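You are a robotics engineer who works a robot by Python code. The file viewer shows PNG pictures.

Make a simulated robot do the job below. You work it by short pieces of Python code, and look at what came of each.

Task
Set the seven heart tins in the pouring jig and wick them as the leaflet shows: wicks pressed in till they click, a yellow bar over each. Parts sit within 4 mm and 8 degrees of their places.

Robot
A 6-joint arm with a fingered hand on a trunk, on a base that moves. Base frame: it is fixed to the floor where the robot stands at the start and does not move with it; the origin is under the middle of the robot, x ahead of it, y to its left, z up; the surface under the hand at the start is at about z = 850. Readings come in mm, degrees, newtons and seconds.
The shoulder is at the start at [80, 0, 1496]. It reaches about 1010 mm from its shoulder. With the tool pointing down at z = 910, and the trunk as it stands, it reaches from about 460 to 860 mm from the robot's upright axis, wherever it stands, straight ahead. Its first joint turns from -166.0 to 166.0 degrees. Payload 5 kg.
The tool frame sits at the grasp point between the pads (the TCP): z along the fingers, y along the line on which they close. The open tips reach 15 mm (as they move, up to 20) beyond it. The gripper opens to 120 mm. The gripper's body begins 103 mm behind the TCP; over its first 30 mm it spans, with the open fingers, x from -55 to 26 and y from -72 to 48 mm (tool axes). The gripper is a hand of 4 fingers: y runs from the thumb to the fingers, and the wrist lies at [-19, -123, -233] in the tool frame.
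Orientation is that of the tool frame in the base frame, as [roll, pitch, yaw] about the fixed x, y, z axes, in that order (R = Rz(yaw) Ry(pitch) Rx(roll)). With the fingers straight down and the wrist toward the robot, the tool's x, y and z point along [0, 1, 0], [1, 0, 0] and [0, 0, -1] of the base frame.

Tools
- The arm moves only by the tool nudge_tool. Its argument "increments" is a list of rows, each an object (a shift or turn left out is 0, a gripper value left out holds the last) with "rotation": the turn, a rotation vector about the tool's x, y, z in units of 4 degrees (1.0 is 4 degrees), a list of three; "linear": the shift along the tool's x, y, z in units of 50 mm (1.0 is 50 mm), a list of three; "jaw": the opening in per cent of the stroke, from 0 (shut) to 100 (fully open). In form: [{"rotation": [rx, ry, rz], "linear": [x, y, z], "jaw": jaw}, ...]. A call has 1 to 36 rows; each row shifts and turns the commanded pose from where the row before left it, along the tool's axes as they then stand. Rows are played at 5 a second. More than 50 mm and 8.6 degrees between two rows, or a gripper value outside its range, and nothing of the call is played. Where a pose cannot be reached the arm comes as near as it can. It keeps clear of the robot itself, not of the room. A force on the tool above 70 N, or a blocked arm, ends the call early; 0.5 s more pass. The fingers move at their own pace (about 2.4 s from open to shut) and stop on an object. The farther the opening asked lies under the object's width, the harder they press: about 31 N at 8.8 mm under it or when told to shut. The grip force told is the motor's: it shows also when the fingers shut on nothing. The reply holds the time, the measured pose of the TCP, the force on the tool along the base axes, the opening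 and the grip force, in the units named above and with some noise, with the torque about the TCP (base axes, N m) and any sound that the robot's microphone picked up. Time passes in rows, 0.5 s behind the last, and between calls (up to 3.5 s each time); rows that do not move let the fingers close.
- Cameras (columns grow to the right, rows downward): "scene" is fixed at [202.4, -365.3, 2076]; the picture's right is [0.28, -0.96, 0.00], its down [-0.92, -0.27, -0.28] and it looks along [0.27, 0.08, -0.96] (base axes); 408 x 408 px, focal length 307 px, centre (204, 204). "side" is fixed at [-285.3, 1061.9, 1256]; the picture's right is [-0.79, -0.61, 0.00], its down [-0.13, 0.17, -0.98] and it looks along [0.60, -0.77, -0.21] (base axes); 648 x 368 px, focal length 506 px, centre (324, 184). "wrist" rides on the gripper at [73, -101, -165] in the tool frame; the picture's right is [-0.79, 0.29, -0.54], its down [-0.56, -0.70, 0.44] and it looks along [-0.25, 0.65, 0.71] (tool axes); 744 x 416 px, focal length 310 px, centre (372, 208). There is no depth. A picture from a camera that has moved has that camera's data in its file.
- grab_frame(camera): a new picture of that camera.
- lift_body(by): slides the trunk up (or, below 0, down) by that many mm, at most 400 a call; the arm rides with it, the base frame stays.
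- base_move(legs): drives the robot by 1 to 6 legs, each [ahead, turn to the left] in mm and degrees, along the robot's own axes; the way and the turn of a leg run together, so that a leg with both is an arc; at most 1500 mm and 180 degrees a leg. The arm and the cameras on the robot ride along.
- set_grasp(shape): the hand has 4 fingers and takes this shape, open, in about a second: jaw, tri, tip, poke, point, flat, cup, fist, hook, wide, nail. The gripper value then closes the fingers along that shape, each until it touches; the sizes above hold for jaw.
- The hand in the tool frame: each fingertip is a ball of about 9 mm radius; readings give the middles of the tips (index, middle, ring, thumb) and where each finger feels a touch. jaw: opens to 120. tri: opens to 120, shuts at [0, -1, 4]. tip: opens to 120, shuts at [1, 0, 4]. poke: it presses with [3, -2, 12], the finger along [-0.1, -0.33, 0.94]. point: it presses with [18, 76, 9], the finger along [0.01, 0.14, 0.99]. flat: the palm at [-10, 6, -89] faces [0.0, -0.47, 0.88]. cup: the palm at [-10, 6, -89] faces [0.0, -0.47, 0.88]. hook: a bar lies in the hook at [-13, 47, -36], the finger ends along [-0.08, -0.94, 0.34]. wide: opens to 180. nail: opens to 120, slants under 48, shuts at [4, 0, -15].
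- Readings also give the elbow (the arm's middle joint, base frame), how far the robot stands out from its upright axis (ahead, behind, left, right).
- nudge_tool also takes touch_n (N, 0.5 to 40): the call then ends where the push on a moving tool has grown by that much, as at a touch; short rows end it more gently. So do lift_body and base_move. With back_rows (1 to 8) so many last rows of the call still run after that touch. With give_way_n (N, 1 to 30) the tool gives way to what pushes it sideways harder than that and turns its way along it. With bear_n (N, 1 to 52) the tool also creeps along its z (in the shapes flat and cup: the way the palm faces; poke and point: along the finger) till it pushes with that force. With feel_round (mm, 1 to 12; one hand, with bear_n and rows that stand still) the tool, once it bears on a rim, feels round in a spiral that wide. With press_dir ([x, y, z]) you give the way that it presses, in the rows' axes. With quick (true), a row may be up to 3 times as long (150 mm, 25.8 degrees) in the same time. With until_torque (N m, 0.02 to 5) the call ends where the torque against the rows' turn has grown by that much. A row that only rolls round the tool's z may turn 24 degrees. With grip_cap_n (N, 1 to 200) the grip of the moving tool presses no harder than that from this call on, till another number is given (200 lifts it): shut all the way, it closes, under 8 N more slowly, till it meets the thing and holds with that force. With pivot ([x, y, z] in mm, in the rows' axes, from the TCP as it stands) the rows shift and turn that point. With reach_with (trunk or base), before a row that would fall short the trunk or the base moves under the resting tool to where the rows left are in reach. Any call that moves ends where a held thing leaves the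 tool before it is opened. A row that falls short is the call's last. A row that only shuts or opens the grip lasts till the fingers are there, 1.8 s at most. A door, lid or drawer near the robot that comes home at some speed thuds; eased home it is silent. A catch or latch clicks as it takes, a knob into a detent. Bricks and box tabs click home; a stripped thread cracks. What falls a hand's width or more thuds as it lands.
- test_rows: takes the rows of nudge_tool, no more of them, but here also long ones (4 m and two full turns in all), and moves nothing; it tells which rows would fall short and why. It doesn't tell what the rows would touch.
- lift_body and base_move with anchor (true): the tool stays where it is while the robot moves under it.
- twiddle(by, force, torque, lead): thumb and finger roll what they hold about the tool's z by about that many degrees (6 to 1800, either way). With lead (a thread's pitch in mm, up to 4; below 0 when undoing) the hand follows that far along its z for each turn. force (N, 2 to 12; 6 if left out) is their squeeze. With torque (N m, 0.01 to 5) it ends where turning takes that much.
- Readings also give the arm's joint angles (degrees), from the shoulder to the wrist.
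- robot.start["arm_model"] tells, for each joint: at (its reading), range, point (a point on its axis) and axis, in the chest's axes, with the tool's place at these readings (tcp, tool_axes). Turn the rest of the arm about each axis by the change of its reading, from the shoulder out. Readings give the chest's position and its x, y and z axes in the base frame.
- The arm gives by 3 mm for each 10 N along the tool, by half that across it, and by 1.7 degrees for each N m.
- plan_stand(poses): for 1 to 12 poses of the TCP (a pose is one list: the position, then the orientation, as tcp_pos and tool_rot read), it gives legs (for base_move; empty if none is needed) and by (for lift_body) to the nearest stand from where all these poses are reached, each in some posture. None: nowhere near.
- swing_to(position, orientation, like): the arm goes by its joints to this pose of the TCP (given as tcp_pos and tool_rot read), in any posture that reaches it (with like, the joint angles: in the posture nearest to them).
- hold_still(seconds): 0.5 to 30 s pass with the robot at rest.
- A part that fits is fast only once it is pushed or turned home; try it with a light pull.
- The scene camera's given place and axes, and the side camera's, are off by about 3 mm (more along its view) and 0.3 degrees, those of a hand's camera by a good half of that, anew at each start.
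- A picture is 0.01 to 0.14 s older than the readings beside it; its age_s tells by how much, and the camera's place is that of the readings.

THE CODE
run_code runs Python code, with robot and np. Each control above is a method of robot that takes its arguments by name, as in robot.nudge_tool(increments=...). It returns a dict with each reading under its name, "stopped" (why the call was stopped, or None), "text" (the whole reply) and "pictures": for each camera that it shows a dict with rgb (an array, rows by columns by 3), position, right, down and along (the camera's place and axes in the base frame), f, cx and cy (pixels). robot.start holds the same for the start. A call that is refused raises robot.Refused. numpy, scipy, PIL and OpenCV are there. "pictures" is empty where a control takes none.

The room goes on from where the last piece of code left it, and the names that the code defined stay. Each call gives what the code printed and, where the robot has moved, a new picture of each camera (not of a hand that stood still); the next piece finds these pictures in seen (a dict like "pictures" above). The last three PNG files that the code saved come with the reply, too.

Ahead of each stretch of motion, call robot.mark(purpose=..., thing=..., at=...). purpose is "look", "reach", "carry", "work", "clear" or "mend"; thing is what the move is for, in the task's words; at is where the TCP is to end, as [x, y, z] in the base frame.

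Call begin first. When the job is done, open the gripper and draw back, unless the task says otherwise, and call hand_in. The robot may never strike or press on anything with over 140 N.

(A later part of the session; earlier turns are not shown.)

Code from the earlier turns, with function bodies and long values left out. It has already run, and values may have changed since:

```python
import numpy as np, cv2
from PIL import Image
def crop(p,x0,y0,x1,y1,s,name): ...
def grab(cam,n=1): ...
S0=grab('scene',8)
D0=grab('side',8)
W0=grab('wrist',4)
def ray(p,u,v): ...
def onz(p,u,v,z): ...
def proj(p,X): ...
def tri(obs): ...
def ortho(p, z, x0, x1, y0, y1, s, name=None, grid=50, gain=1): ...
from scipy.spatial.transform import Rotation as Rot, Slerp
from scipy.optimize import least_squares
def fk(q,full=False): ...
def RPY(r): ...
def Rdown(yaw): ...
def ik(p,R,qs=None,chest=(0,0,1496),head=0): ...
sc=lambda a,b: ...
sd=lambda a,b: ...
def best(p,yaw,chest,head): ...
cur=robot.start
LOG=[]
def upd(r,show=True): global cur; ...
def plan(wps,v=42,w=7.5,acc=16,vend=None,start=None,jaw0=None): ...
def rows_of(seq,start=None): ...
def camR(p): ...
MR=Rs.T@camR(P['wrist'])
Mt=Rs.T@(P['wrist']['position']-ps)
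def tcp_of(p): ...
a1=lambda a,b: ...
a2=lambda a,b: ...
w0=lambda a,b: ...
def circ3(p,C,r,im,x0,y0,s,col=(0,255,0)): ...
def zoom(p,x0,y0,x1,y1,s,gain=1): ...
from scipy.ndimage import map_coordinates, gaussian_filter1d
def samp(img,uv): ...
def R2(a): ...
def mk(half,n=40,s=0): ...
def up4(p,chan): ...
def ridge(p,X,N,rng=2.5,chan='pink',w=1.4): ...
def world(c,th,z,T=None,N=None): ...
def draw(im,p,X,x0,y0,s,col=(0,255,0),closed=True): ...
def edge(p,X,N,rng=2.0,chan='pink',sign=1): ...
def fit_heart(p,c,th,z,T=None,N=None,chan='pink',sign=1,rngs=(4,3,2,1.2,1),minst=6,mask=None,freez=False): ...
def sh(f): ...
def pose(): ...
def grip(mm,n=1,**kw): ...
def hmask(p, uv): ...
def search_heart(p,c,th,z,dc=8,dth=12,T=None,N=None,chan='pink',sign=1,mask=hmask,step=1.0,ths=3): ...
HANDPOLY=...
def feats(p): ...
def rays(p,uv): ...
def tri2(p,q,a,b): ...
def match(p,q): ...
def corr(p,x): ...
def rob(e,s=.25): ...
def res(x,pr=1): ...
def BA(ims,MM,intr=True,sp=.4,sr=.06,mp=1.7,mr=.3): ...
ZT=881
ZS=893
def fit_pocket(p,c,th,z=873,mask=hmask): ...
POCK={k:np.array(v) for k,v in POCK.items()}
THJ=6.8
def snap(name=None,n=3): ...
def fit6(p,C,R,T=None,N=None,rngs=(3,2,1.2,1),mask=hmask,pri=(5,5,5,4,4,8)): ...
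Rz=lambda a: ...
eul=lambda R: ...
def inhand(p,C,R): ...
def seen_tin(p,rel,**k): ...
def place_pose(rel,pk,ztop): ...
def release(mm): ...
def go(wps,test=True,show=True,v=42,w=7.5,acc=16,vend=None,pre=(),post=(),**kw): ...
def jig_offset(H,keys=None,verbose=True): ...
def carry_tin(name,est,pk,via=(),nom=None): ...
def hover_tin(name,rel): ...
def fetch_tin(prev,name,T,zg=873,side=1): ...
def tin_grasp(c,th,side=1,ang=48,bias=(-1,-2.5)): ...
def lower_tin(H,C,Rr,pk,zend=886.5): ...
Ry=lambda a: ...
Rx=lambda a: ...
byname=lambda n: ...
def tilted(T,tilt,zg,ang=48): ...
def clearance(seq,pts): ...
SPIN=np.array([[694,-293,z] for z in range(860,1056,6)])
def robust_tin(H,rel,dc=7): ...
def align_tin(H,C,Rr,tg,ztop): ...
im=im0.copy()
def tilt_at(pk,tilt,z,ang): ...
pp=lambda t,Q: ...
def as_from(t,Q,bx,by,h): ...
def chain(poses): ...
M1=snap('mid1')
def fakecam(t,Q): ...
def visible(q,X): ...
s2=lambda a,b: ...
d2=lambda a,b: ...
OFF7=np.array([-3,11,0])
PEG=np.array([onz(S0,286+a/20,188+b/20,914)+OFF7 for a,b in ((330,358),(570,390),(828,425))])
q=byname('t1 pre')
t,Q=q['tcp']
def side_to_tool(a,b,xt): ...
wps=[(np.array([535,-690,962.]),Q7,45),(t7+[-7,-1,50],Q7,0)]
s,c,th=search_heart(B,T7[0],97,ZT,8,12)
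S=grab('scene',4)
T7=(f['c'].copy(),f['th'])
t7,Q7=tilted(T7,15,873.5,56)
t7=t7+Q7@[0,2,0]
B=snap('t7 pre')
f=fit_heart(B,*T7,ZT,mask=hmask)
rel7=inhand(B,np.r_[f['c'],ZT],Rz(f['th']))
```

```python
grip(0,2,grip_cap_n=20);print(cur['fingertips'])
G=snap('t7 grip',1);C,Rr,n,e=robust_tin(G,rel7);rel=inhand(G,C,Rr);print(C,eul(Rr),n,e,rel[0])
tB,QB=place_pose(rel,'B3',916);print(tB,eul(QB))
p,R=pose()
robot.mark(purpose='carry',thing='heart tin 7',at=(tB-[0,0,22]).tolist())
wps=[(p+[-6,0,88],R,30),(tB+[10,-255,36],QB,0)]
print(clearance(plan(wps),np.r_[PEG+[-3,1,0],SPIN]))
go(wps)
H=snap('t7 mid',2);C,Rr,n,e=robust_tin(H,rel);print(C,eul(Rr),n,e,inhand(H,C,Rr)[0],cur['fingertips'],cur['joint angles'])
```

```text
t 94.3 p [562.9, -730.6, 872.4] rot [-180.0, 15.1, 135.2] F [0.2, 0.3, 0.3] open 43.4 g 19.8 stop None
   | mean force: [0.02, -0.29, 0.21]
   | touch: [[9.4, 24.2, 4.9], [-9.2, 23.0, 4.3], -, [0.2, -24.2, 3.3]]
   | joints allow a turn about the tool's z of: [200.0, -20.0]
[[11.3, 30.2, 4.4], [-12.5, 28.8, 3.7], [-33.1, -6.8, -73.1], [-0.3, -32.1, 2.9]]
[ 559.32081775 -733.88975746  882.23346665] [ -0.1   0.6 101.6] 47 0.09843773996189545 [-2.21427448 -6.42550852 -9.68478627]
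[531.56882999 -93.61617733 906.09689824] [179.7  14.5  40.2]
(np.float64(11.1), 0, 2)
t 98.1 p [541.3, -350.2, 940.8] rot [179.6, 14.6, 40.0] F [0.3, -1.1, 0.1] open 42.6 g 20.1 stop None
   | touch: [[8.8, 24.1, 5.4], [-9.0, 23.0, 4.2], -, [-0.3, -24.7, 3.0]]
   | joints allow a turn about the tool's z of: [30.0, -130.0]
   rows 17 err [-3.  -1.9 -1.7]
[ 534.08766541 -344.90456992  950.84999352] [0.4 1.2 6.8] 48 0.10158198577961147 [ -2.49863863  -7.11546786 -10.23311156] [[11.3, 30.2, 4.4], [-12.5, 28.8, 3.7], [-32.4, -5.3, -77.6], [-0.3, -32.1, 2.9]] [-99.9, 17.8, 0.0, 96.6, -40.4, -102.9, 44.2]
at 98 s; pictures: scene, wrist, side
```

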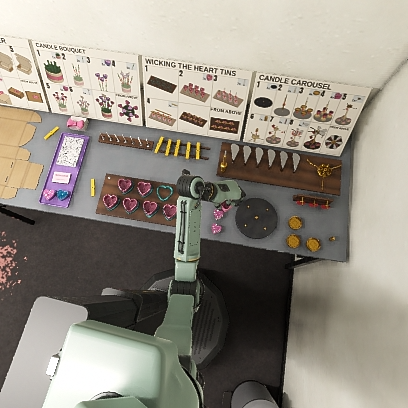

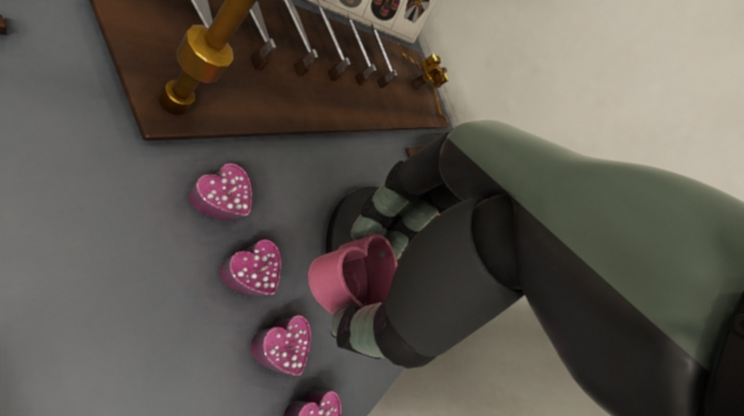

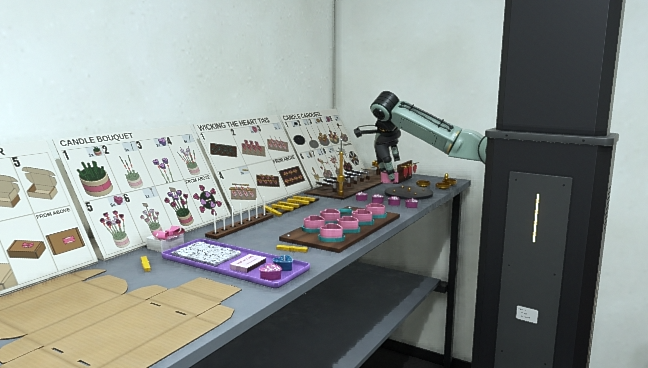

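```python
rel=inhand(H,C,Rr)
r=upd(robot.base_move(legs=[[-256,0]]));print(cur['robot x, y, heading'])
H=snap('t7 hover',3);C,Rr,n,e=robust_tin(H,rel);print(C,eul(Rr),n,e,inhand(H,C,Rr)[0])
print('B3',[np.round(v,2) for v in fit_pocket(H,POCK['B3'],THJ)])
for k in ('F1','F2','F3','F4','B1','B2'):
    if visible(H,world(POCK[k],THJ,ZS)[0]).sum()>25: f_=fit_heart(H,POCK[k],THJ,ZS,mask=hmask);print(k,np.round(f_['c']-POCK[k],2),sh(f_))
```

```text
t 100.2 p [528.7, -103.5, 941.9] rot [179.9, 14.5, 40.3] F [0.2, 0.1, 0.5] open 42.6 g 20.4 stop None
   | touch: [[9.2, 23.9, 4.9], [-9.2, 22.5, 3.1], -, [-0.1, -25.2, 3.0]]
[-1.1, -9.5, -87.2]
[522.33953833 -96.8055873  951.23350333] [0.6 1.  7.2] 44 0.10715038899474798 [-2.62784454 -6.95003907 -9.88931988]
B3 [array([527.56, -85.47]), np.float64(6.75), np.float64(-0.47), np.int64(53), np.float64(0.13)]
F3 [0.22 2.81] c [446.62 -53.79] th 4.67 z 893.0 n 32 rms 0.14
B2 [0.23 3.04] c [518.23  -4.06] th 6.52 z 893.0 n 71 rms 0.25
at 100 s; pictures: scene, wrist, side
```

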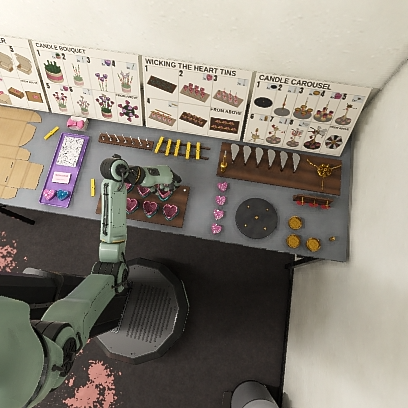

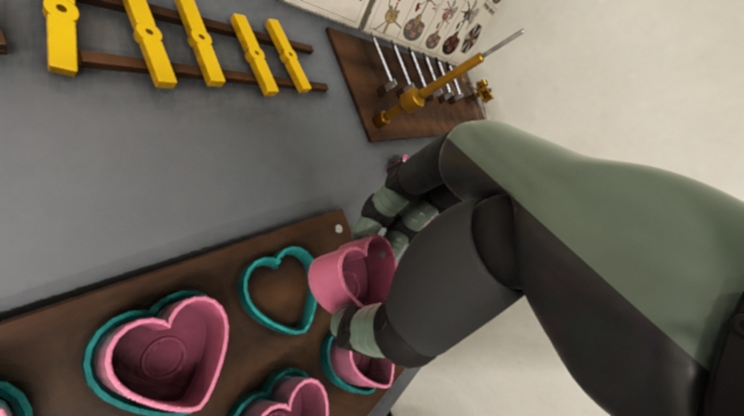

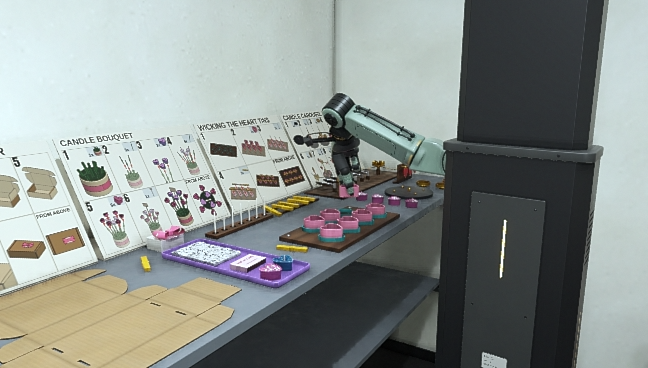

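```python
rel=inhand(H,C,Rr)
t,Q=align_tin(H,C,Rr,np.array([527.6,-85.5+1.3]),910)
go([(t+[0,0,12],Q,10),(t,Q,0)],v=18,w=4,acc=10,vend=6)
H=snap('t7 hover2',3);C,Rr,n,e=robust_tin(H,rel,3);print(C,eul(Rr),n,e,inhand(H,C,Rr)[0])
pk=fit_pocket(H,POCK['B3']+[0,2.5],THJ);fb=fit_heart(H,POCK['B2']+[0,2.5],THJ,ZS,mask=hmask);print(pk[0]-POCK['B3'],pk[1:],fb['c']-POCK['B2'])
off=(pk[0]-POCK['B3']+fb['c']-POCK['B2'])/2
t,Q=align_tin(H,C,Rr,POCK['B3']+off+[0,1.3],C[2]);print('corr',t-H['tcp'][0])
if n>30 and e<.15 and np.linalg.norm(t-H['tcp'][0])<4:
    go([(t+[0,0,-3],Q,2),(t+[0,0,ZS+3.5-C[2]],Q,0)],v=6,w=2,acc=6,touch_n=4.5)
    H2=snap('t7 down',2);C2,R2_,n,e=robust_tin(H2,inhand(H,C,Rr),3);fb=fit_heart(H2,POCK['B2']+[0,2.5],THJ,ZS,mask=hmask);print(C2-np.r_[POCK['B3']+fb['c']-POCK['B2'],ZS],eul(R2_),n,e)
    crop(H2,280,215,410,345,6,'a.png')
```

```text
t 101.5 p [532.2, -87.6, 899.9] rot [178.5, 14.2, 39.4] F [0.7, -0.6, -0.1] open 42.7 g 20.1 stop None
   | touch: [[8.5, 23.9, 4.5], [-9.3, 23.2, 4.0], -, [-0.3, -24.7, 3.1]]
   | joints allow a turn about the tool's z of: [40.0, -150.0]
   rows 5 err [-1.9  1.7  0.4]
[525.89994713 -82.09429774 910.35591283] [-0.5 -0.3  6.1] 48 0.10578416096660166 [-2.27415955 -7.15112969 -9.95425076]
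[-1.32466241  2.18164135] (np.float64(6.358359628222753), np.float64(0.8564424696658663), np.int64(29), np.float64(0.2571425761803799)) [-0.20605869  2.91869969]
corr [ 0.93508841 -2.41387505 -0.08089718]
t 102.8 p [535.1, -91.5, 885.7] rot [179.0, 14.1, 40.5] F [-0.2, 0.4, 0.5] open 42.7 g 20.2 stop None
   | touch: [[8.6, 24.0, 6.0], [-9.2, 22.9, 4.6], -, [0.7, -26.0, 2.9]]
   | joints allow a turn about the tool's z of: [40.0, -180.0]
   rows 4 err [ 1.5 -1.   0.4]
[0.56134483 0.68782594 3.47865711] [-0.5 -0.3  7. ] 44 0.1013935338975711
at 103 s; pictures: scene, wrist, side, a.png
```

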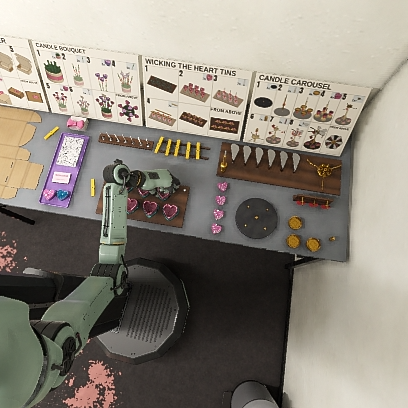

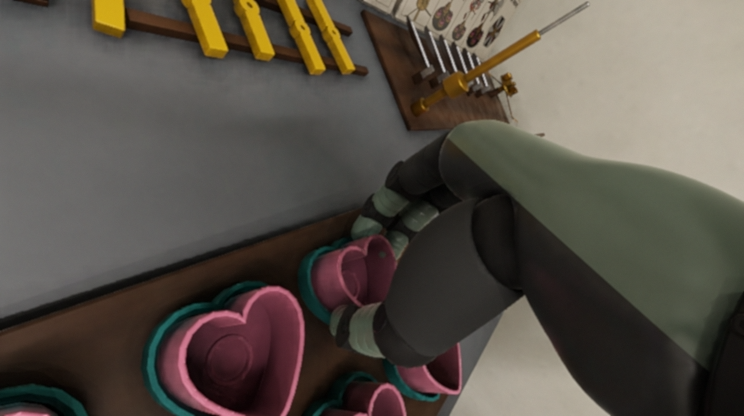

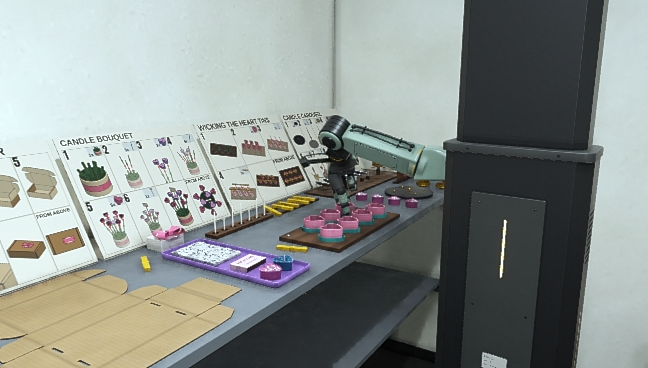

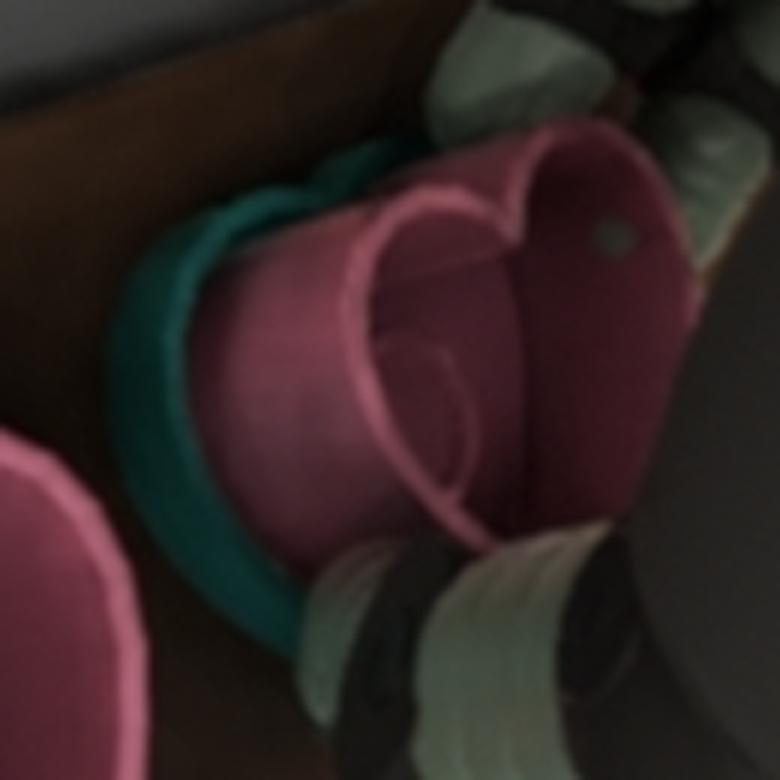

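```python
p,R=pose()
robot.mark(purpose='clear',thing='heart tin 7',at=(p+[0,0,50]).tolist())
release(60);EMPTY=set()
go([(p+[0,0,60],R,30),((560,-50,975),96.8,0)])
J0=snap('jig0',4)
robot.mark(purpose='reach',thing='wick 1',at=[724,48,900])
r=upd(robot.base_move(legs=[[0,90]],anchor=True));print(cur['robot x, y, heading'],cur['joint angles'])
J1=snap('jig1',4)
r=upd(robot.set_grasp(shape='tip'));print(cur['fingertips'])
crop(J1,0,0,744,416,2,'a.png')
S=grab('scene',4);crop(S,90,160,200,235,10,'b.png')
```

```text
t 106.9 p [562.6, -50.8, 974.3] rot [-179.7, 0.0, 96.8] F [0.3, 0.5, -0.1] open 60.1 g 0.0 stop None
   | joints allow a turn about the tool's z of: [80.0, -90.0]
   rows 12 err [ 1.6 -0.9  0.4]
t 119.9 p [561.5, -57.0, 974.0] rot [-179.7, -0.3, 96.0] F [0.6, 0.4, -0.4] open 60.1 g 0.0 stop None
[2.6, -6.2, 2.1] [15.4, 5.1, 0.0, 121.0, 11.7, -91.0, -15.4]
t 120.8 p [561.6, -57.3, 974.0] rot [-179.7, -0.3, 95.9] F [0.4, 0.4, 0.9] open 118.6 g 0.0 stop None
[[1.6, 67.8, 4.5], [-11.8, -5.5, -53.0], [-33.0, -8.9, -65.3], [0.2, -69.2, 2.3]]
at 121 s; pictures: scene, wrist, side, a.png, b.png
```

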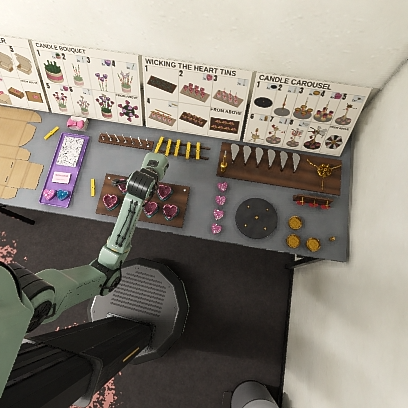

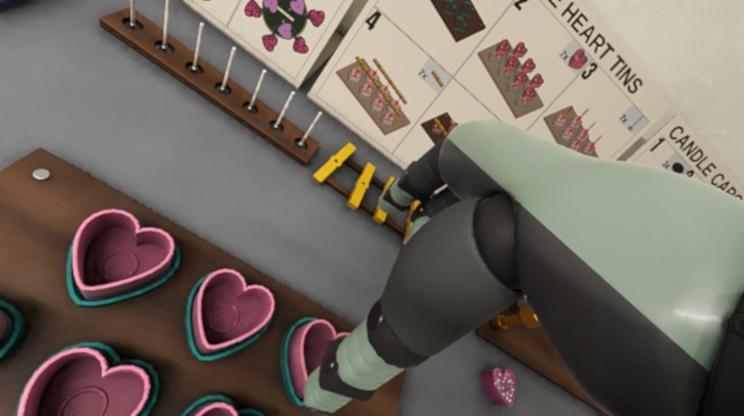

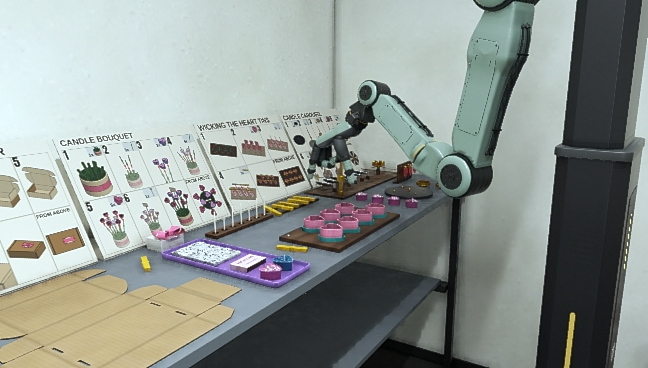

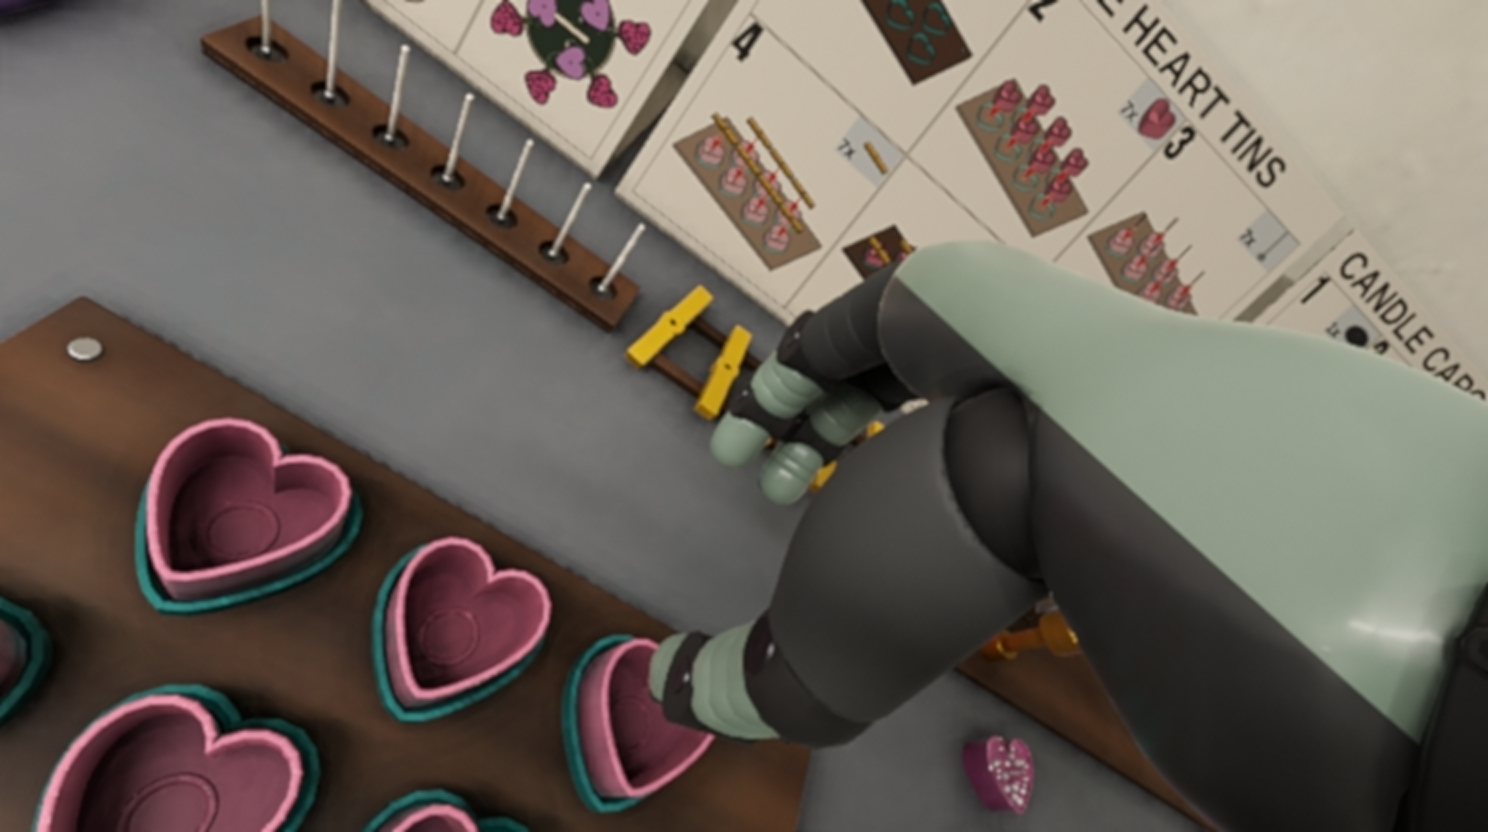

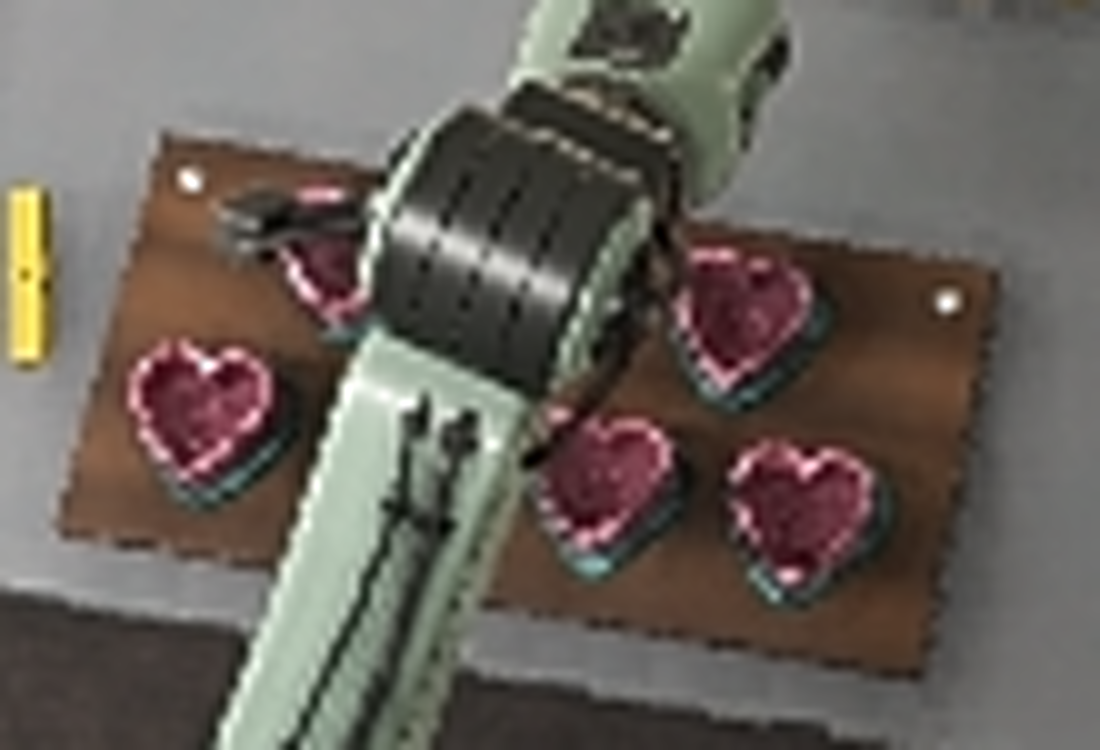

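```python
import scipy.sparse as sp, scipy.sparse.linalg as spl, time
W0['name']='W0';W0['read']=(robot.start['tcp_pos'],robot.start['tool_rot']);LOG[0]['read']=([605.6,108.9,1004.0],[179.9,0,115]);LOG[1]['read']=([607.2,109.1,949.6],[-179.9,0,114.9])
def distinct(L):
    out=[]
    for p in L:
        if all(np.linalg.norm(np.array(p['position'])-q['position'])>8 for q in out): out.append(p)
    return out
IM=distinct([W0]+LOG);print(len(IM),[p['name'] for p in IM])
def matchi(p,q):
    (a,da),(b,db)=feats(p),feats(q)
    m=cv2.BFMatcher().knnMatch(da,db,k=2);m=np.array([(x.queryIdx,x.trainIdx) for x,y in m if x.distance<.7*y.distance])
    if len(m)==0: return np.zeros((0,2),int)
    m=m[(p['sz'][m[:,0]]<7)&(q['sz'][m[:,1]]<7)]
    X,e,t1,t2=tri2(p,q,a[m[:,0]],b[m[:,1]]);ok=(np.abs(e)<3.5)&(t1>100)&(t2>100)&(X[:,2]>825)&(X[:,2]<1200)&(X[:,0]<1150)&(X[:,0]>330)
    return m[ok]
MC={}
def tracks_of(IM):
    par={}
    def find(x):
        while par.setdefault(x,x)!=x: par[x]=par[par[x]];x=par[x]
        return x
    key=lambda i,k:(i,)+tuple(np.round(IM[i]['kp'][k],2))
    for i,p in enumerate(IM):
        for j in range(i+1,len(IM)):
            kk=(id(p),id(IM[j]))
            if kk not in MC: MC[kk]=matchi(p,IM[j])
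            if len(MC[kk])>=8:
                for a,b in MC[kk]: par[find(key(i,a))]=find(key(j,b))
    T={}
    for x in list(par): T.setdefault(find(x),[]).append(x)
    return [t for t in T.values() if len(t)>=3 and len({x[0] for x in t})==len(t)]
t0=time.time();TR=tracks_of(IM);print(len(TR),sum(map(len,TR)),time.time()-t0)
def full_ba(IM,TR,sigp=.8,sigr=.07,it=10):
    n=len(IM);X=[];obs=[]
    for t in TR:
        x,e=tri([(IM[i],u,v) for i,u,v in t]);ds=np.array([ray(IM[i],u,v) for i,u,v in t])
        if np.abs(e).max()<4 and np.degrees(np.arccos(np.clip((ds@ds.T).min(),-1,1)))>5: obs+=[(i,len(X),u,v) for i,u,v in t];X.append(x)
    X=np.array(X);obs=np.array(obs);ci=obs[:,0].astype(int);pi=obs[:,1].astype(int);uv=obs[:,2:]
    C0=np.array([p['position'] for p in IM]);R0=np.array([camR(p) for p in IM]);R0=Rot.from_matrix(R0).as_matrix()
    Cr=np.array([np.array(p['read'][0])+R0[i]@MR.T@Mt for i,p in enumerate(IM)])
    C=C0.copy();w=np.zeros((n,3));g=np.zeros(10) # mount t (given), mount rot, mount t (vs reading), df
    N=6*n+10+3*len(X)
    for k in range(it):
        R=R0@Rot.from_rotvec(w).as_matrix();L=np.einsum('nji,nj->ni',R[ci],X[pi]-C[ci]);f=309.9+g[9]
        r=np.c_[372+f*L[:,0]/L[:,2],208+f*L[:,1]/L[:,2]]-uv
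        s=max(.25,3*.55**k);wt=1/np.sqrt(1+(r**2).sum(1)/s**2)/.35
        Jp=np.zeros((len(r),2,3));Jp[:,0,0]=Jp[:,1,1]=f/L[:,2];Jp[:,:,2]=-f*L[:,:2]/L[:,2:]**2
        JX=Jp@R[ci].transpose(0,2,1);Sk=np.zeros((len(r),3,3));Sk[:,0,1]=-L[:,2];Sk[:,0,2]=L[:,1];Sk[:,1,2]=-L[:,0];Sk-=Sk.transpose(0,2,1).copy();Jw=Jp@Sk
        blk=np.concatenate([-JX,Jw,JX,(L[:,:2]/L[:,2:])[:,:,None]],2)*wt[:,None,None]
        cols=np.c_[6*ci[:,None]+np.arange(6),6*n+10+3*pi[:,None]+np.arange(3),np.full(len(r),6*n+9)]
        J=sp.csr_matrix((blk.ravel(),(np.repeat(np.arange(2*len(r)),10),np.repeat(cols,2,0).ravel())),(2*len(r),N));b=(r*wt[:,None]).ravel()
        A=np.zeros((9*n+10,6*n+10));bb=np.zeros(9*n+10);sr=np.radians(sigr)
        for i in range(n):
            a=9*i
            A[a:a+3,6*i:6*i+3]=np.eye(3)/sigp;A[a:a+3,6*n:6*n+3]=-R0[i]/sigp;bb[a:a+3]=(C[i]-C0[i]-R0[i]@g[:3])/sigp
            A[a+3:a+6,6*i+3:6*i+6]=np.eye(3)/sr;A[a+3:a+6,6*n+3:6*n+6]=-np.eye(3)/sr;bb[a+3:a+6]=(w[i]-g[3:6])/sr
            A[a+6:a+9,6*i:6*i+3]=np.eye(3)/sigp;A[a+6:a+9,6*n+6:6*n+9]=-R0[i]/sigp;bb[a+6:a+9]=(C[i]-Cr[i]-R0[i]@g[6:9])/sigp
        pr=np.array([2]*3+[np.radians(.3)]*3+[2.2]*3+[.05]);A[9*n:,6*n:]=np.diag(1/pr);bb[9*n:]=g/pr
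        J=sp.vstack([J,sp.hstack([sp.csr_matrix(A),sp.csr_matrix((len(A),3*len(X)))])]).tocsr();b=np.r_[b,bb]
        Hh=(J.T@J+sp.eye(N)*1e-7).tocsc();lu=spl.splu(Hh,permc_spec='MMD_AT_PLUS_A');d=-lu.solve(J.T@b)
        dc=d[:6*n].reshape(n,6);C+=dc[:,:3];w+=dc[:,3:];g+=d[6*n:6*n+10];X+=d[6*n+10:].reshape(-1,3)
    sd=np.array([np.sqrt(lu.solve(np.eye(1,N,6*n+j)[0])[6*n+j]) for j in range(10)])
    print('med err',np.median(np.linalg.norm(r,axis=1)),'mount',g[:3].round(2),np.degrees(g[3:6]).round(3),'vs reading',g[6:9].round(2),g[9].round(2),'sd',sd[:3].round(2),np.degrees(sd[3:6]).round(3))
    R=R0@Rot.from_rotvec(w).as_matrix();cams=[]
    for i,p in enumerate(IM):
        q=dict(p);q['position']=C[i];q['right'],q['down'],q['along']=R[i].T;cams.append(q)
    e1=C-C0-R0@g[:3];e2=C-Cr-R0@g[6:9];print('noise cam',e1.std(0).round(2),'read',e2.std(0).round(2),'rot',np.degrees(w-g[3:6]).std(0).round(3))
    print('obs/img',np.bincount(ci,minlength=n))
    return cams,g,X,obs,e1,e2
CAMS,gm,XP,OBS,e1,e2=full_ba(IM,TR);print(time.time()-t0)
print(np.c_[e1,e2].round(1))
```

```text
29 ['W0', 'A1', 'A2', 't1 pre', 't1 hover', 't2 pre', 't2 hover', 't2 down', 't3 pre', 'heart tin 3 hover', 'down', 'heart tin 4 pre', 'heart tin 4 hover', 'down', 'heart tin 5 pre', 'heart tin 5 hover', 'down', 't6 pre', 'heart tin 6 hover', 't6 hover2', 't6 down3', 'mid0', 't7 above', 't7 pre', 't7 mid', 't7 hover', 't7 hover2', 't7 down', 'jig0']
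1689 8537 54.191752910614014
med err 0.1230772688483366 mount [ 1.   -0.21  1.59] [-0.08   0.123 -0.123] vs reading [ 1.32 -0.17  1.81] 0.01 sd [0.87 0.76 0.96] [0.055 0.052 0.059]
noise cam [0.56 0.55 0.47] read [0.65 0.44 0.55] rot [0.047 0.031 0.037]
obs/img [405 613 612 523 268 348 377 404 241 560 539  59 479 511   2 570 551  24  55  65  61 132 133 133   0  72  53  48  15]
60.556705713272095
[[-0.   0.1 -0.2 -0.2  0.4 -0.2]
 [ 0.  -0.8  0.1  0.9  0.4  0.1]
 [-0.2 -0.3 -0.2 -0.2  0.1  0.5]
 [ 0.6 -0.7 -0.   0.2  0.9  0.5]
 [-0.2 -1.   0.  -0.1  0.8 -0.3]
 [ 0.   0.6  0.5  0.2 -0.1 -0.1]
 [ 0.3 -1.1 -0.1 -0.7 -0.1 -1.1]
 [-0.1  0.2 -0.1 -0.2  0.4  1.1]
 [-0.4  0.6 -1.   0.4  0.6  1.2]
 [-0.3 -0.5  0.6  0.4  0.4 -0.3]
 [-0.7 -1.1  0.4 -0.9 -0.  -0.5]
 [-0.9 -0.1 -0.1  0.3  0.5  0.3]
 [-0.6 -0.2  0.5  0.9  0.6  0.6]
 [ 0.2 -0.5 -0.9  1.3  0.2 -1.1]
 [-0.1 -0.6 -0.7  0.1  0.6  0.5]
 [ 0.1  0.9  0.8  0.5 -0.7 -0.4]
 [ 0.2 -1.5  0.1 -0.5  1.6  0.1]
 [ 0.7 -0.8  0.3 -0.6  0.7 -0.1]
 [ 0.2 -0.3  0.3 -0.2  0.3 -0.5]
 [ 1.3  0.   1.  -0.9  0.2 -0.4]
 [ 0.3  0.1 -0.4  0.1  0.1  0.6]
 [-0.3  0.3 -0.1 -0.3 -0.1  0.2]
 [ 0.4  0.2 -0.6  0.7 -0.1 -0.1]
 [-0.7 -0.7  0.1  0.1  0.5 -0.1]
 [ 1.3 -0.   0.3 -1.3  0.  -0.3]
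 [ 0.8 -0.9  0.2 -0.9  0.9 -0.8]
 [ 1.  -0.4 -0.  -0.7 -0.3  0.3]
 [ 0.6 -0.2 -0.4 -1.4  0.4  0.6]
 [ 0.6 -0.3 -0.7 -0.7 -0.1  0.3]]
at 121 s; pictures: none, as the robot has not moved
```

```python
XM=np.r_[gm[:3],np.degrees(gm[3:6])];XR=gm[6:9].copy()
nob=np.bincount(OBS[:,0].astype(int),minlength=len(IM))
GOOD=[q for q,n_ in zip(CAMS,nob) if n_>40]
cn=lambda n:[q for q in CAMS if q['name']==n][-1]
def rim_z(cams,c,th,zs,fit):
    out=[]
    for z in zs:
        cs=np.array([fit(q,c,th,z) for q in cams]);out.append((z,cs.mean(0).round(2),cs.std(0).round(2)))
    return out
def fp(q,c,th,z): r=fit_pocket(q,c,th,z);return np.r_[r[0],r[1],r[2]]
for k,names in dict(B1=['t1 hover','t2 pre','t2 hover','t3 pre'],F2=['t1 hover','t2 hover','t3 pre'],B2=['t1 hover','t3 pre','heart tin 4 pre','heart tin 6 hover'],B3=['heart tin 4 pre','t7 hover','mid0']).items():
    print(k)
    for o in rim_z([cn(n) for n in names],POCK[k],THJ,(871,872,873,874),fp): print('  ',o)
def ft(q,c,th,z): r=fit_heart(q,c,th,z,mask=hmask);return np.r_[r['c'],r['th'],r['rms']]
print('tin1 on table')
for o in rim_z([cn(n) for n in ('W0','A1','A2','t1 pre')],(619,154),-17,(879,880,881,882),ft): print('  ',o)
print('tin B1')
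for o in rim_z([cn(n) for n in ('heart tin 6 hover','t6 hover2','t6 down3','jig0')],POCK['B1'],THJ,(890,891,892,893,894),ft): print('  ',o)
q=cn('heart tin 5 hover');q2=cn('heart tin 6 hover')
ims_=[]
for qq,k in ((q,'F1'),(cn('down'),'F1'),(q2,'B1'),(cn('t7 hover'),'B2')):
    f=fit_heart(qq,POCK[k],THJ,892,mask=hmask);c=f['c'];print(k,sh(f));ims_.append(ortho(qq,866,c[0]-16,c[0]+16,c[1]-16,c[1]+16,12,None,0,2.0))
    cv2.circle(ims_[-1],(192,192),96,(0,255,0),1);cv2.circle(ims_[-1],(192,192),2,(0,255,0),1)
Image.fromarray(np.hstack(ims_)).save('a.png')
crop(cn('t6 down3'),0,0,240,70,6,'b.png');crop(cn('heart tin 5 pre'),210,0,340,100,9,'c.png')
```

```text
B1
   (871, array([511.29,  75.56,   6.74,  -0.25]), array([0.93, 0.45, 0.29, 0.12]))
   (872, array([510.9 ,  74.75,   6.77,  -0.41]), array([0.45, 0.1 , 0.3 , 0.1 ]))
   (873, array([510.5 ,  73.92,   6.75,  -0.57]), array([0.16, 0.25, 0.26, 0.1 ]))
   (874, array([510.11,  73.11,   6.77,  -0.73]), array([0.57, 0.6 , 0.3 , 0.09]))
F2
   (871, array([439.02,  25.81,   6.95,  -0.12]), array([1.16, 0.23, 0.23, 0.1 ]))
   (872, array([438.9 ,  25.06,   6.95,  -0.27]), array([0.62, 0.09, 0.29, 0.09]))
   (873, array([438.77,  24.33,   6.94,  -0.43]), array([0.11, 0.14, 0.28, 0.07]))
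   (874, array([438.66,  23.6 ,   6.95,  -0.59]), array([0.51, 0.29, 0.28, 0.05]))
B2
   (871, array([520.28,  -6.89,   6.34,  -0.11]), array([0.68, 1.02, 0.29, 0.22]))
   (872, array([520.1 ,  -7.12,   6.35,  -0.27]), array([0.35, 0.37, 0.26, 0.21]))
   (873, array([519.9 ,  -7.39,   6.39,  -0.42]), array([0.3 , 0.28, 0.27, 0.23]))
   (874, array([519.7 ,  -7.63,   6.36,  -0.59]), array([0.59, 0.93, 0.31, 0.23]))
B3
   (871, array([529.4 , -88.57,   6.5 ,  -0.17]), array([0.47, 1.06, 0.11, 0.09]))
   (872, array([529.24, -88.6 ,   6.52,  -0.31]), array([0.43, 0.54, 0.12, 0.12]))
   (873, array([529.09, -88.64,   6.55,  -0.44]), array([0.49, 0.16, 0.15, 0.14]))
   (874, array([528.93, -88.67,   6.55,  -0.58]), array([0.67, 0.56, 0.16, 0.17]))
tin1 on table
   (879, array([621.74, 153.36, -17.22,   0.19]), array([0.54, 0.29, 0.17, 0.02]))
   (880, array([621.19, 153.33, -17.07,   0.19]), array([0.24, 0.14, 0.22, 0.04]))
   (881, array([620.72, 153.33, -16.98,   0.18]), array([0.06, 0.03, 0.22, 0.04]))
   (882, array([620.23, 153.34, -16.94,   0.2 ]), array([0.21, 0.09, 0.17, 0.03]))
tin B1
   (890, array([510.63,  73.85,   7.88,   0.16]), array([0.29, 1.11, 1.81, 0.03]))
   (891, array([510.62,  74.03,   7.97,   0.16]), array([0.27, 0.79, 1.47, 0.04]))
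   (892, array([510.63,  74.33,   7.53,   0.21]), array([0.41, 0.09, 0.7 , 0.03]))
   (893, array([510.6 ,  74.33,   8.31,   0.22]), array([0.2 , 0.14, 0.15, 0.01]))
   (894, array([510.54,  74.58,   8.3 ,   0.14]), array([0.06, 0.36, 0.06, 0.02]))
F1 c [430.49 106.69] th 7.85 z 892.0 n 69 rms 0.25
F1 c [430.1  106.95] th 7.02 z 892.0 n 64 rms 0.25
B1 c [510.64  74.48] th 6.99 z 892.0 n 50 rms 0.19
B2 c [519.59  -7.64] th 7.37 z 892.0 n 49 rms 0.17
at 121 s; pictures: a.png, b.png, c.png
```

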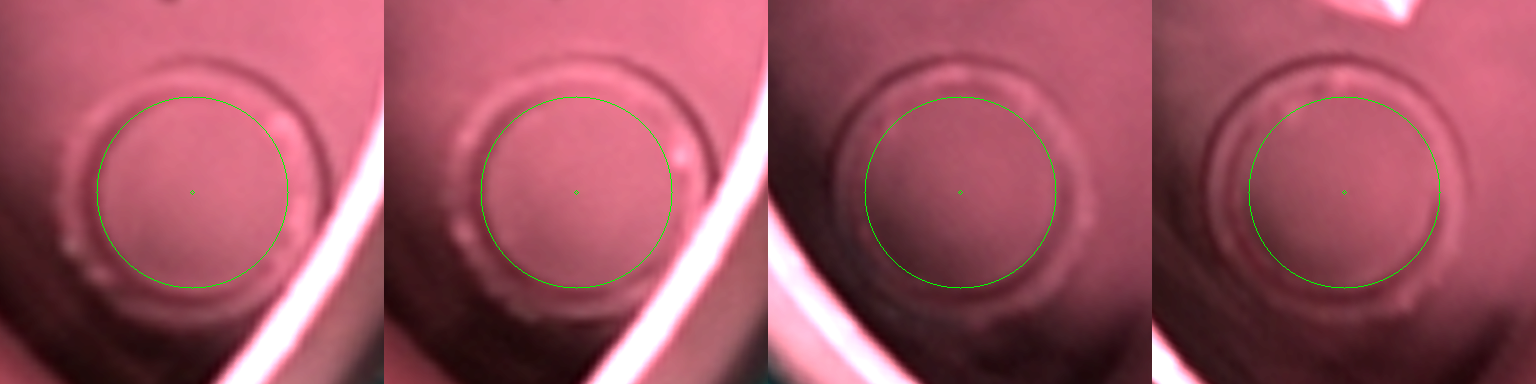

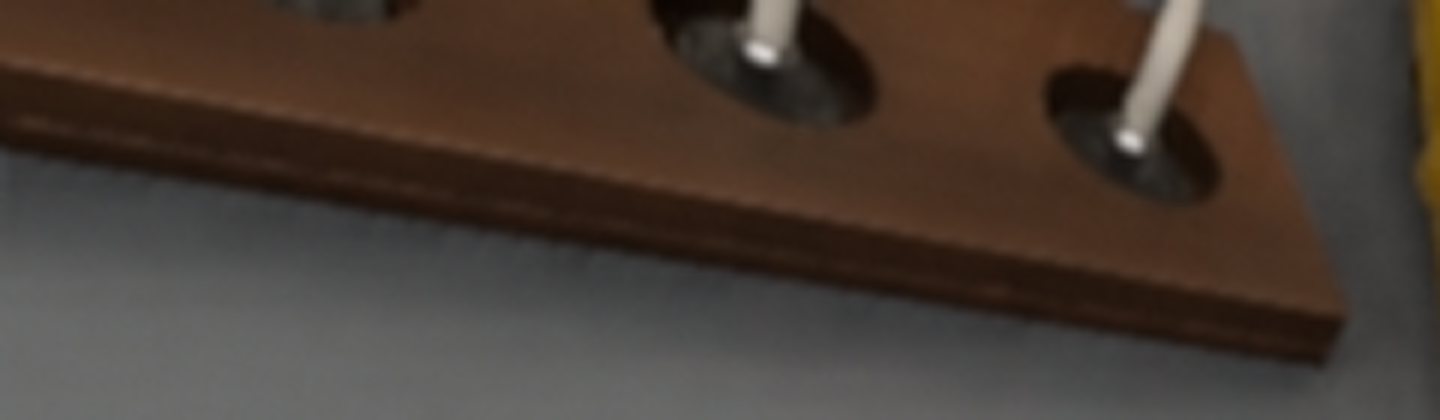

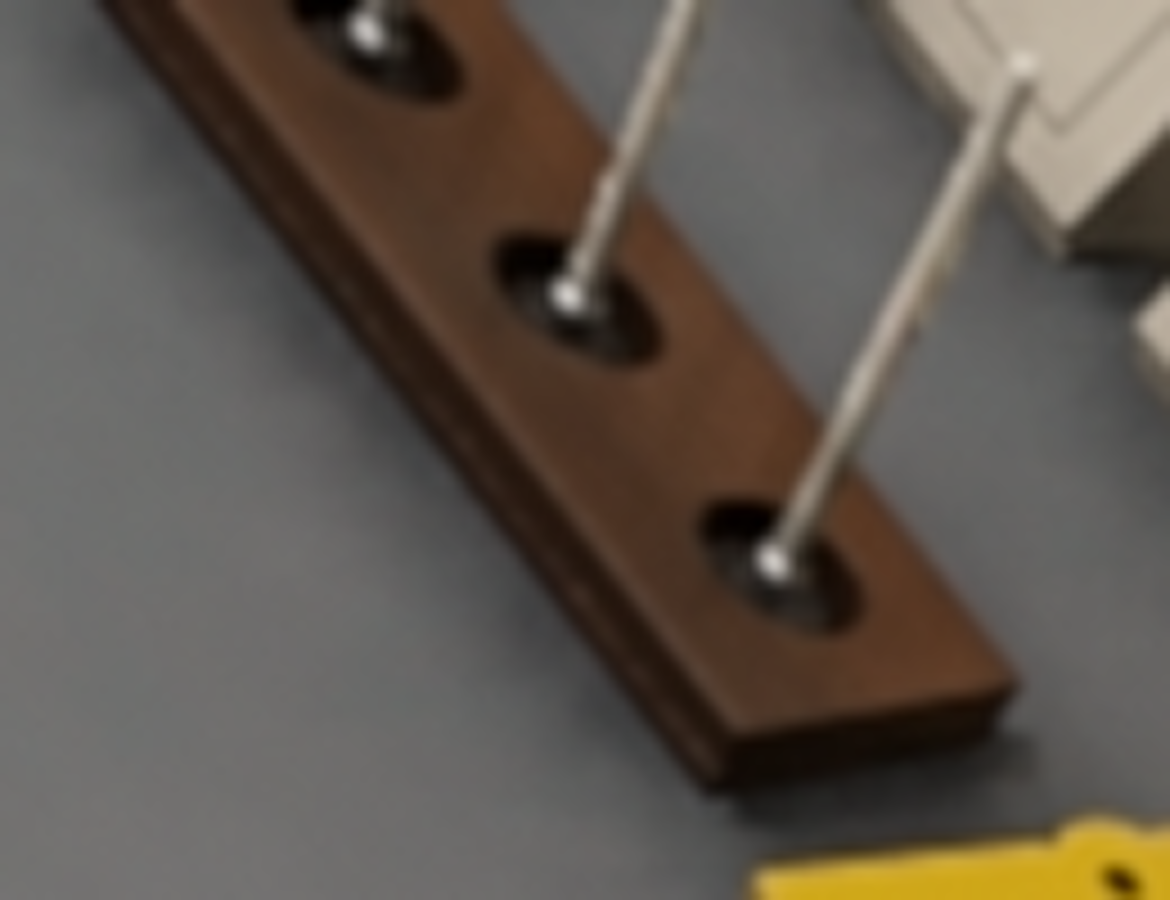

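```python
for k in POCK: POCK[k]=POCK[k]+[2.0,-0.2]
ZP=872.8;THJ=6.7
def wick_obs(q,a,b,zs,rng=2.5):
    X=np.array([np.r_[a+(b-a)*(z-865)/45,z] for z in zs]);d=X-q['position'];N=np.cross(d,[0,0,1.]);N/=np.linalg.norm(N,axis=1)[:,None]
    o,st,uv=ridge(q,X,N,rng,'lum',3.0)
    uv0=proj(q,X);ok=(st>12)&(np.abs(o)<rng-.1)&visible(q,X)&np.array([cv2.pointPolygonTest(HANDPOLY.astype(np.float32),(float(u),float(v)),False)<0 for u,v in uv0])
    return X,N,o,ok,np.linalg.norm(d,axis=1)
def ridge(p,X,N,rng=2.5,chan='pink',w=1.4):
    ts=np.arange(-rng-w,rng+w+.01,.1);k=int(round(w/.1))
    uv=proj(p,X[:,None,:]+ts[None,:,None]*N[:,None,:]);I=samp(up4(p,chan),uv*4)
    I=gaussian_filter1d(I,2 if chan!='lum' else 7,axis=1)
    sc=np.minimum(I[:,k:-k]-I[:,:-2*k],I[:,k:-k]-I[:,2*k:]);s2_=sc+.3*I[:,k:-k] if chan!='lum' else I[:,k:-k];j=s2_.argmax(1);ii=np.arange(len(X))
    st=sc[ii,j]
    u0=uv[:,len(ts)//2];ins=(u0[:,0]>3)&(u0[:,0]<p['rgb'].shape[1]-3)&(u0[:,1]>3)&(u0[:,1]<p['rgb'].shape[0]-3)
    return ts[k:-k][j],st*ins,uv[ii,j+k]
WK=[]
zs=np.arange(866,911,3.)
for i in range(7):
    a=np.array([701.3,252.7])+i*np.array([4.0,-34.0]);b=a.copy()
    for rng in (3,2,1.5):
        J=[];y=[];used=[]
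        for q in GOOD:
            X,N,o,ok,D_=wick_obs(q,a,b,zs,rng)
            if ok.sum()<4: continue
            t=((zs-865)/45)[:,None];w_=(300/D_)[:,None];J.append((np.c_[N[:,:2]*(1-t),N[:,:2]*t]*w_)[ok]);y.append((o*w_[:,0])[ok]);used.append(q['name'])
        J=np.vstack(J);y=np.concatenate(y);s=least_squares(lambda x:J@x-y,np.zeros(4),loss='cauchy',f_scale=.25);a=a+s.x[:2];b=b+s.x[2:]
    print(i,a.round(2),b.round(2),len(y),np.median(np.abs(s.fun)).round(2),len(used));WK.append((a+b)/2)
WK=np.array(WK)
print(tri([(cn('A1'),594/2,287/2),(cn('A2'),317.6,110.5),(cn('W0'),170+166/4,270+84/4)]))
q=cn('heart tin 5 pre');im=zoom(q,210,0,340,100,9,1.3)
t=np.linspace(0,2*np.pi,40)
for i in (5,6):
    for z,r_,col in ((860,8.5,(0,255,0)),(855,7,(0,255,255)),(915,1.5,(255,0,0))): draw(im,q,np.c_[WK[i,0]+r_*np.cos(t),WK[i,1]+r_*np.sin(t),0*t+z],210,0,9,col)
Image.fromarray(im).save('a.png')
q=cn('A2');Image.fromarray(np.hstack([ortho(cn(n),z,WK[0,0]-15,WK[0,0]+15,WK[0,1]-15,WK[0,1]+15,12,None,5,2) for n in ('W0','A1') for z in (855,860)])).save('b.png')
```

```text
0 [698.67 251.7 ] [699.16 251.8 ] 137 0.07 11
1 [702.75 218.08] [702.89 218.08] 102 0.07 9
2 [706.79 184.4 ] [706.8  184.31] 90 0.08 7
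3 [710.29 150.5 ] [710.89 150.82] 45 0.06 4
4 [714.9  117.41] [715.68 118.08] 25 0.06 2
Traceback (most recent call last):
  File "code58", line 27, in <module>
    J=np.vstack(J);y=np.concatenate(y);s=least_squares(lambda x:J@x-y,np.zeros(4),loss='cauchy',f_scale=.25);a=a+s.x[:2];b=b+s.x[2:]
ValueError: need at least one array to concatenate
at 121 s; pictures: none, as the robot has not moved
```

```python
WK=[]
for i in range(7):
    a=np.array([698.9,251.7])+i*np.array([3.97,-33.75]);b=a.copy()
    for rng in (2,1.5):
        J=[];y=[];used=[]
        for q in GOOD+[cn('jig0'),cn('heart tin 5 pre')]:
            X,N,o,ok,D_=wick_obs(q,a,b,zs,rng)
            if ok.sum()<3: continue
            w_=(300/D_)[:,None];J.append((N[:,:2]*w_)[ok]);y.append((o*w_[:,0])[ok]);used.append(q['name'])
        J=np.vstack(J);y=np.concatenate(y);s=least_squares(lambda x:np.r_[J@x-y,x*.3],np.zeros(2),loss='cauchy',f_scale=.25);a=a+s.x;b=a.copy()
    print(i,a.round(2),len(y),np.median(np.abs(s.fun)).round(2),used);WK.append(a)
WK=np.array(WK)
print(tri([(cn('A1'),594/2,287/2),(cn('A2'),317.6,110.5),(cn('W0'),170+166/4,270+84/4)]))
q=cn('heart tin 5 pre');im=zoom(q,210,0,340,100,9,1.3)
t=np.linspace(0,2*np.pi,40)
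for i in (5,6):
    for z,r_,col in ((860,8.5,(0,255,0)),(855,7,(0,255,255)),(915,1.5,(255,0,0))): draw(im,q,np.c_[WK[i,0]+r_*np.cos(t),WK[i,1]+r_*np.sin(t),0*t+z],210,0,9,col)
Image.fromarray(im).save('a.png')
Image.fromarray(np.hstack([ortho(cn(n),z,WK[0,0]-15,WK[0,0]+15,WK[0,1]-15,WK[0,1]+15,12,None,5,2) for n in ('W0','A1') for z in (855,860)])).save('b.png')
```

```text
0 [698.94 251.77] 145 0.07 ['W0', 'A1', 'A2', 't1 pre', 't1 hover', 't2 pre', 't2 hover', 't2 down', 't3 pre', 'heart tin 5 hover', 'down', 'jig0']
1 [702.84 218.08] 117 0.07 ['W0', 'A1', 'A2', 't1 hover', 't2 pre', 't2 hover', 't2 down', 't3 pre', 'heart tin 4 pre', 'jig0']
2 [706.78 184.34] 105 0.08 ['W0', 'A1', 'A2', 't1 hover', 't2 hover', 't2 down', 'heart tin 4 pre', 'jig0']
3 [710.57 150.6 ] 61 0.08 ['W0', 'A1', 't1 hover', 'heart tin 4 pre', 'jig0']
4 [714.43 116.81] 42 0.08 ['t1 hover', 'heart tin 4 pre', 'jig0']
5 [718.4   83.24] 43 0.1 ['heart tin 4 pre', 't6 hover2', 'jig0', 'heart tin 5 pre']
6 [722.36  49.49] 69 0.12 ['t1 pre', 'heart tin 4 pre', 'heart tin 6 hover', 't6 hover2', 't6 down3', 'jig0', 'heart tin 5 pre']
(array([700.4904996 , 252.00021019, 915.24851765]), [array([0.41, 0.18]), array([ 0.08, -0.01]), array([-0.54,  0.1 ])])
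at 121 s; pictures: a.png, b.png
```

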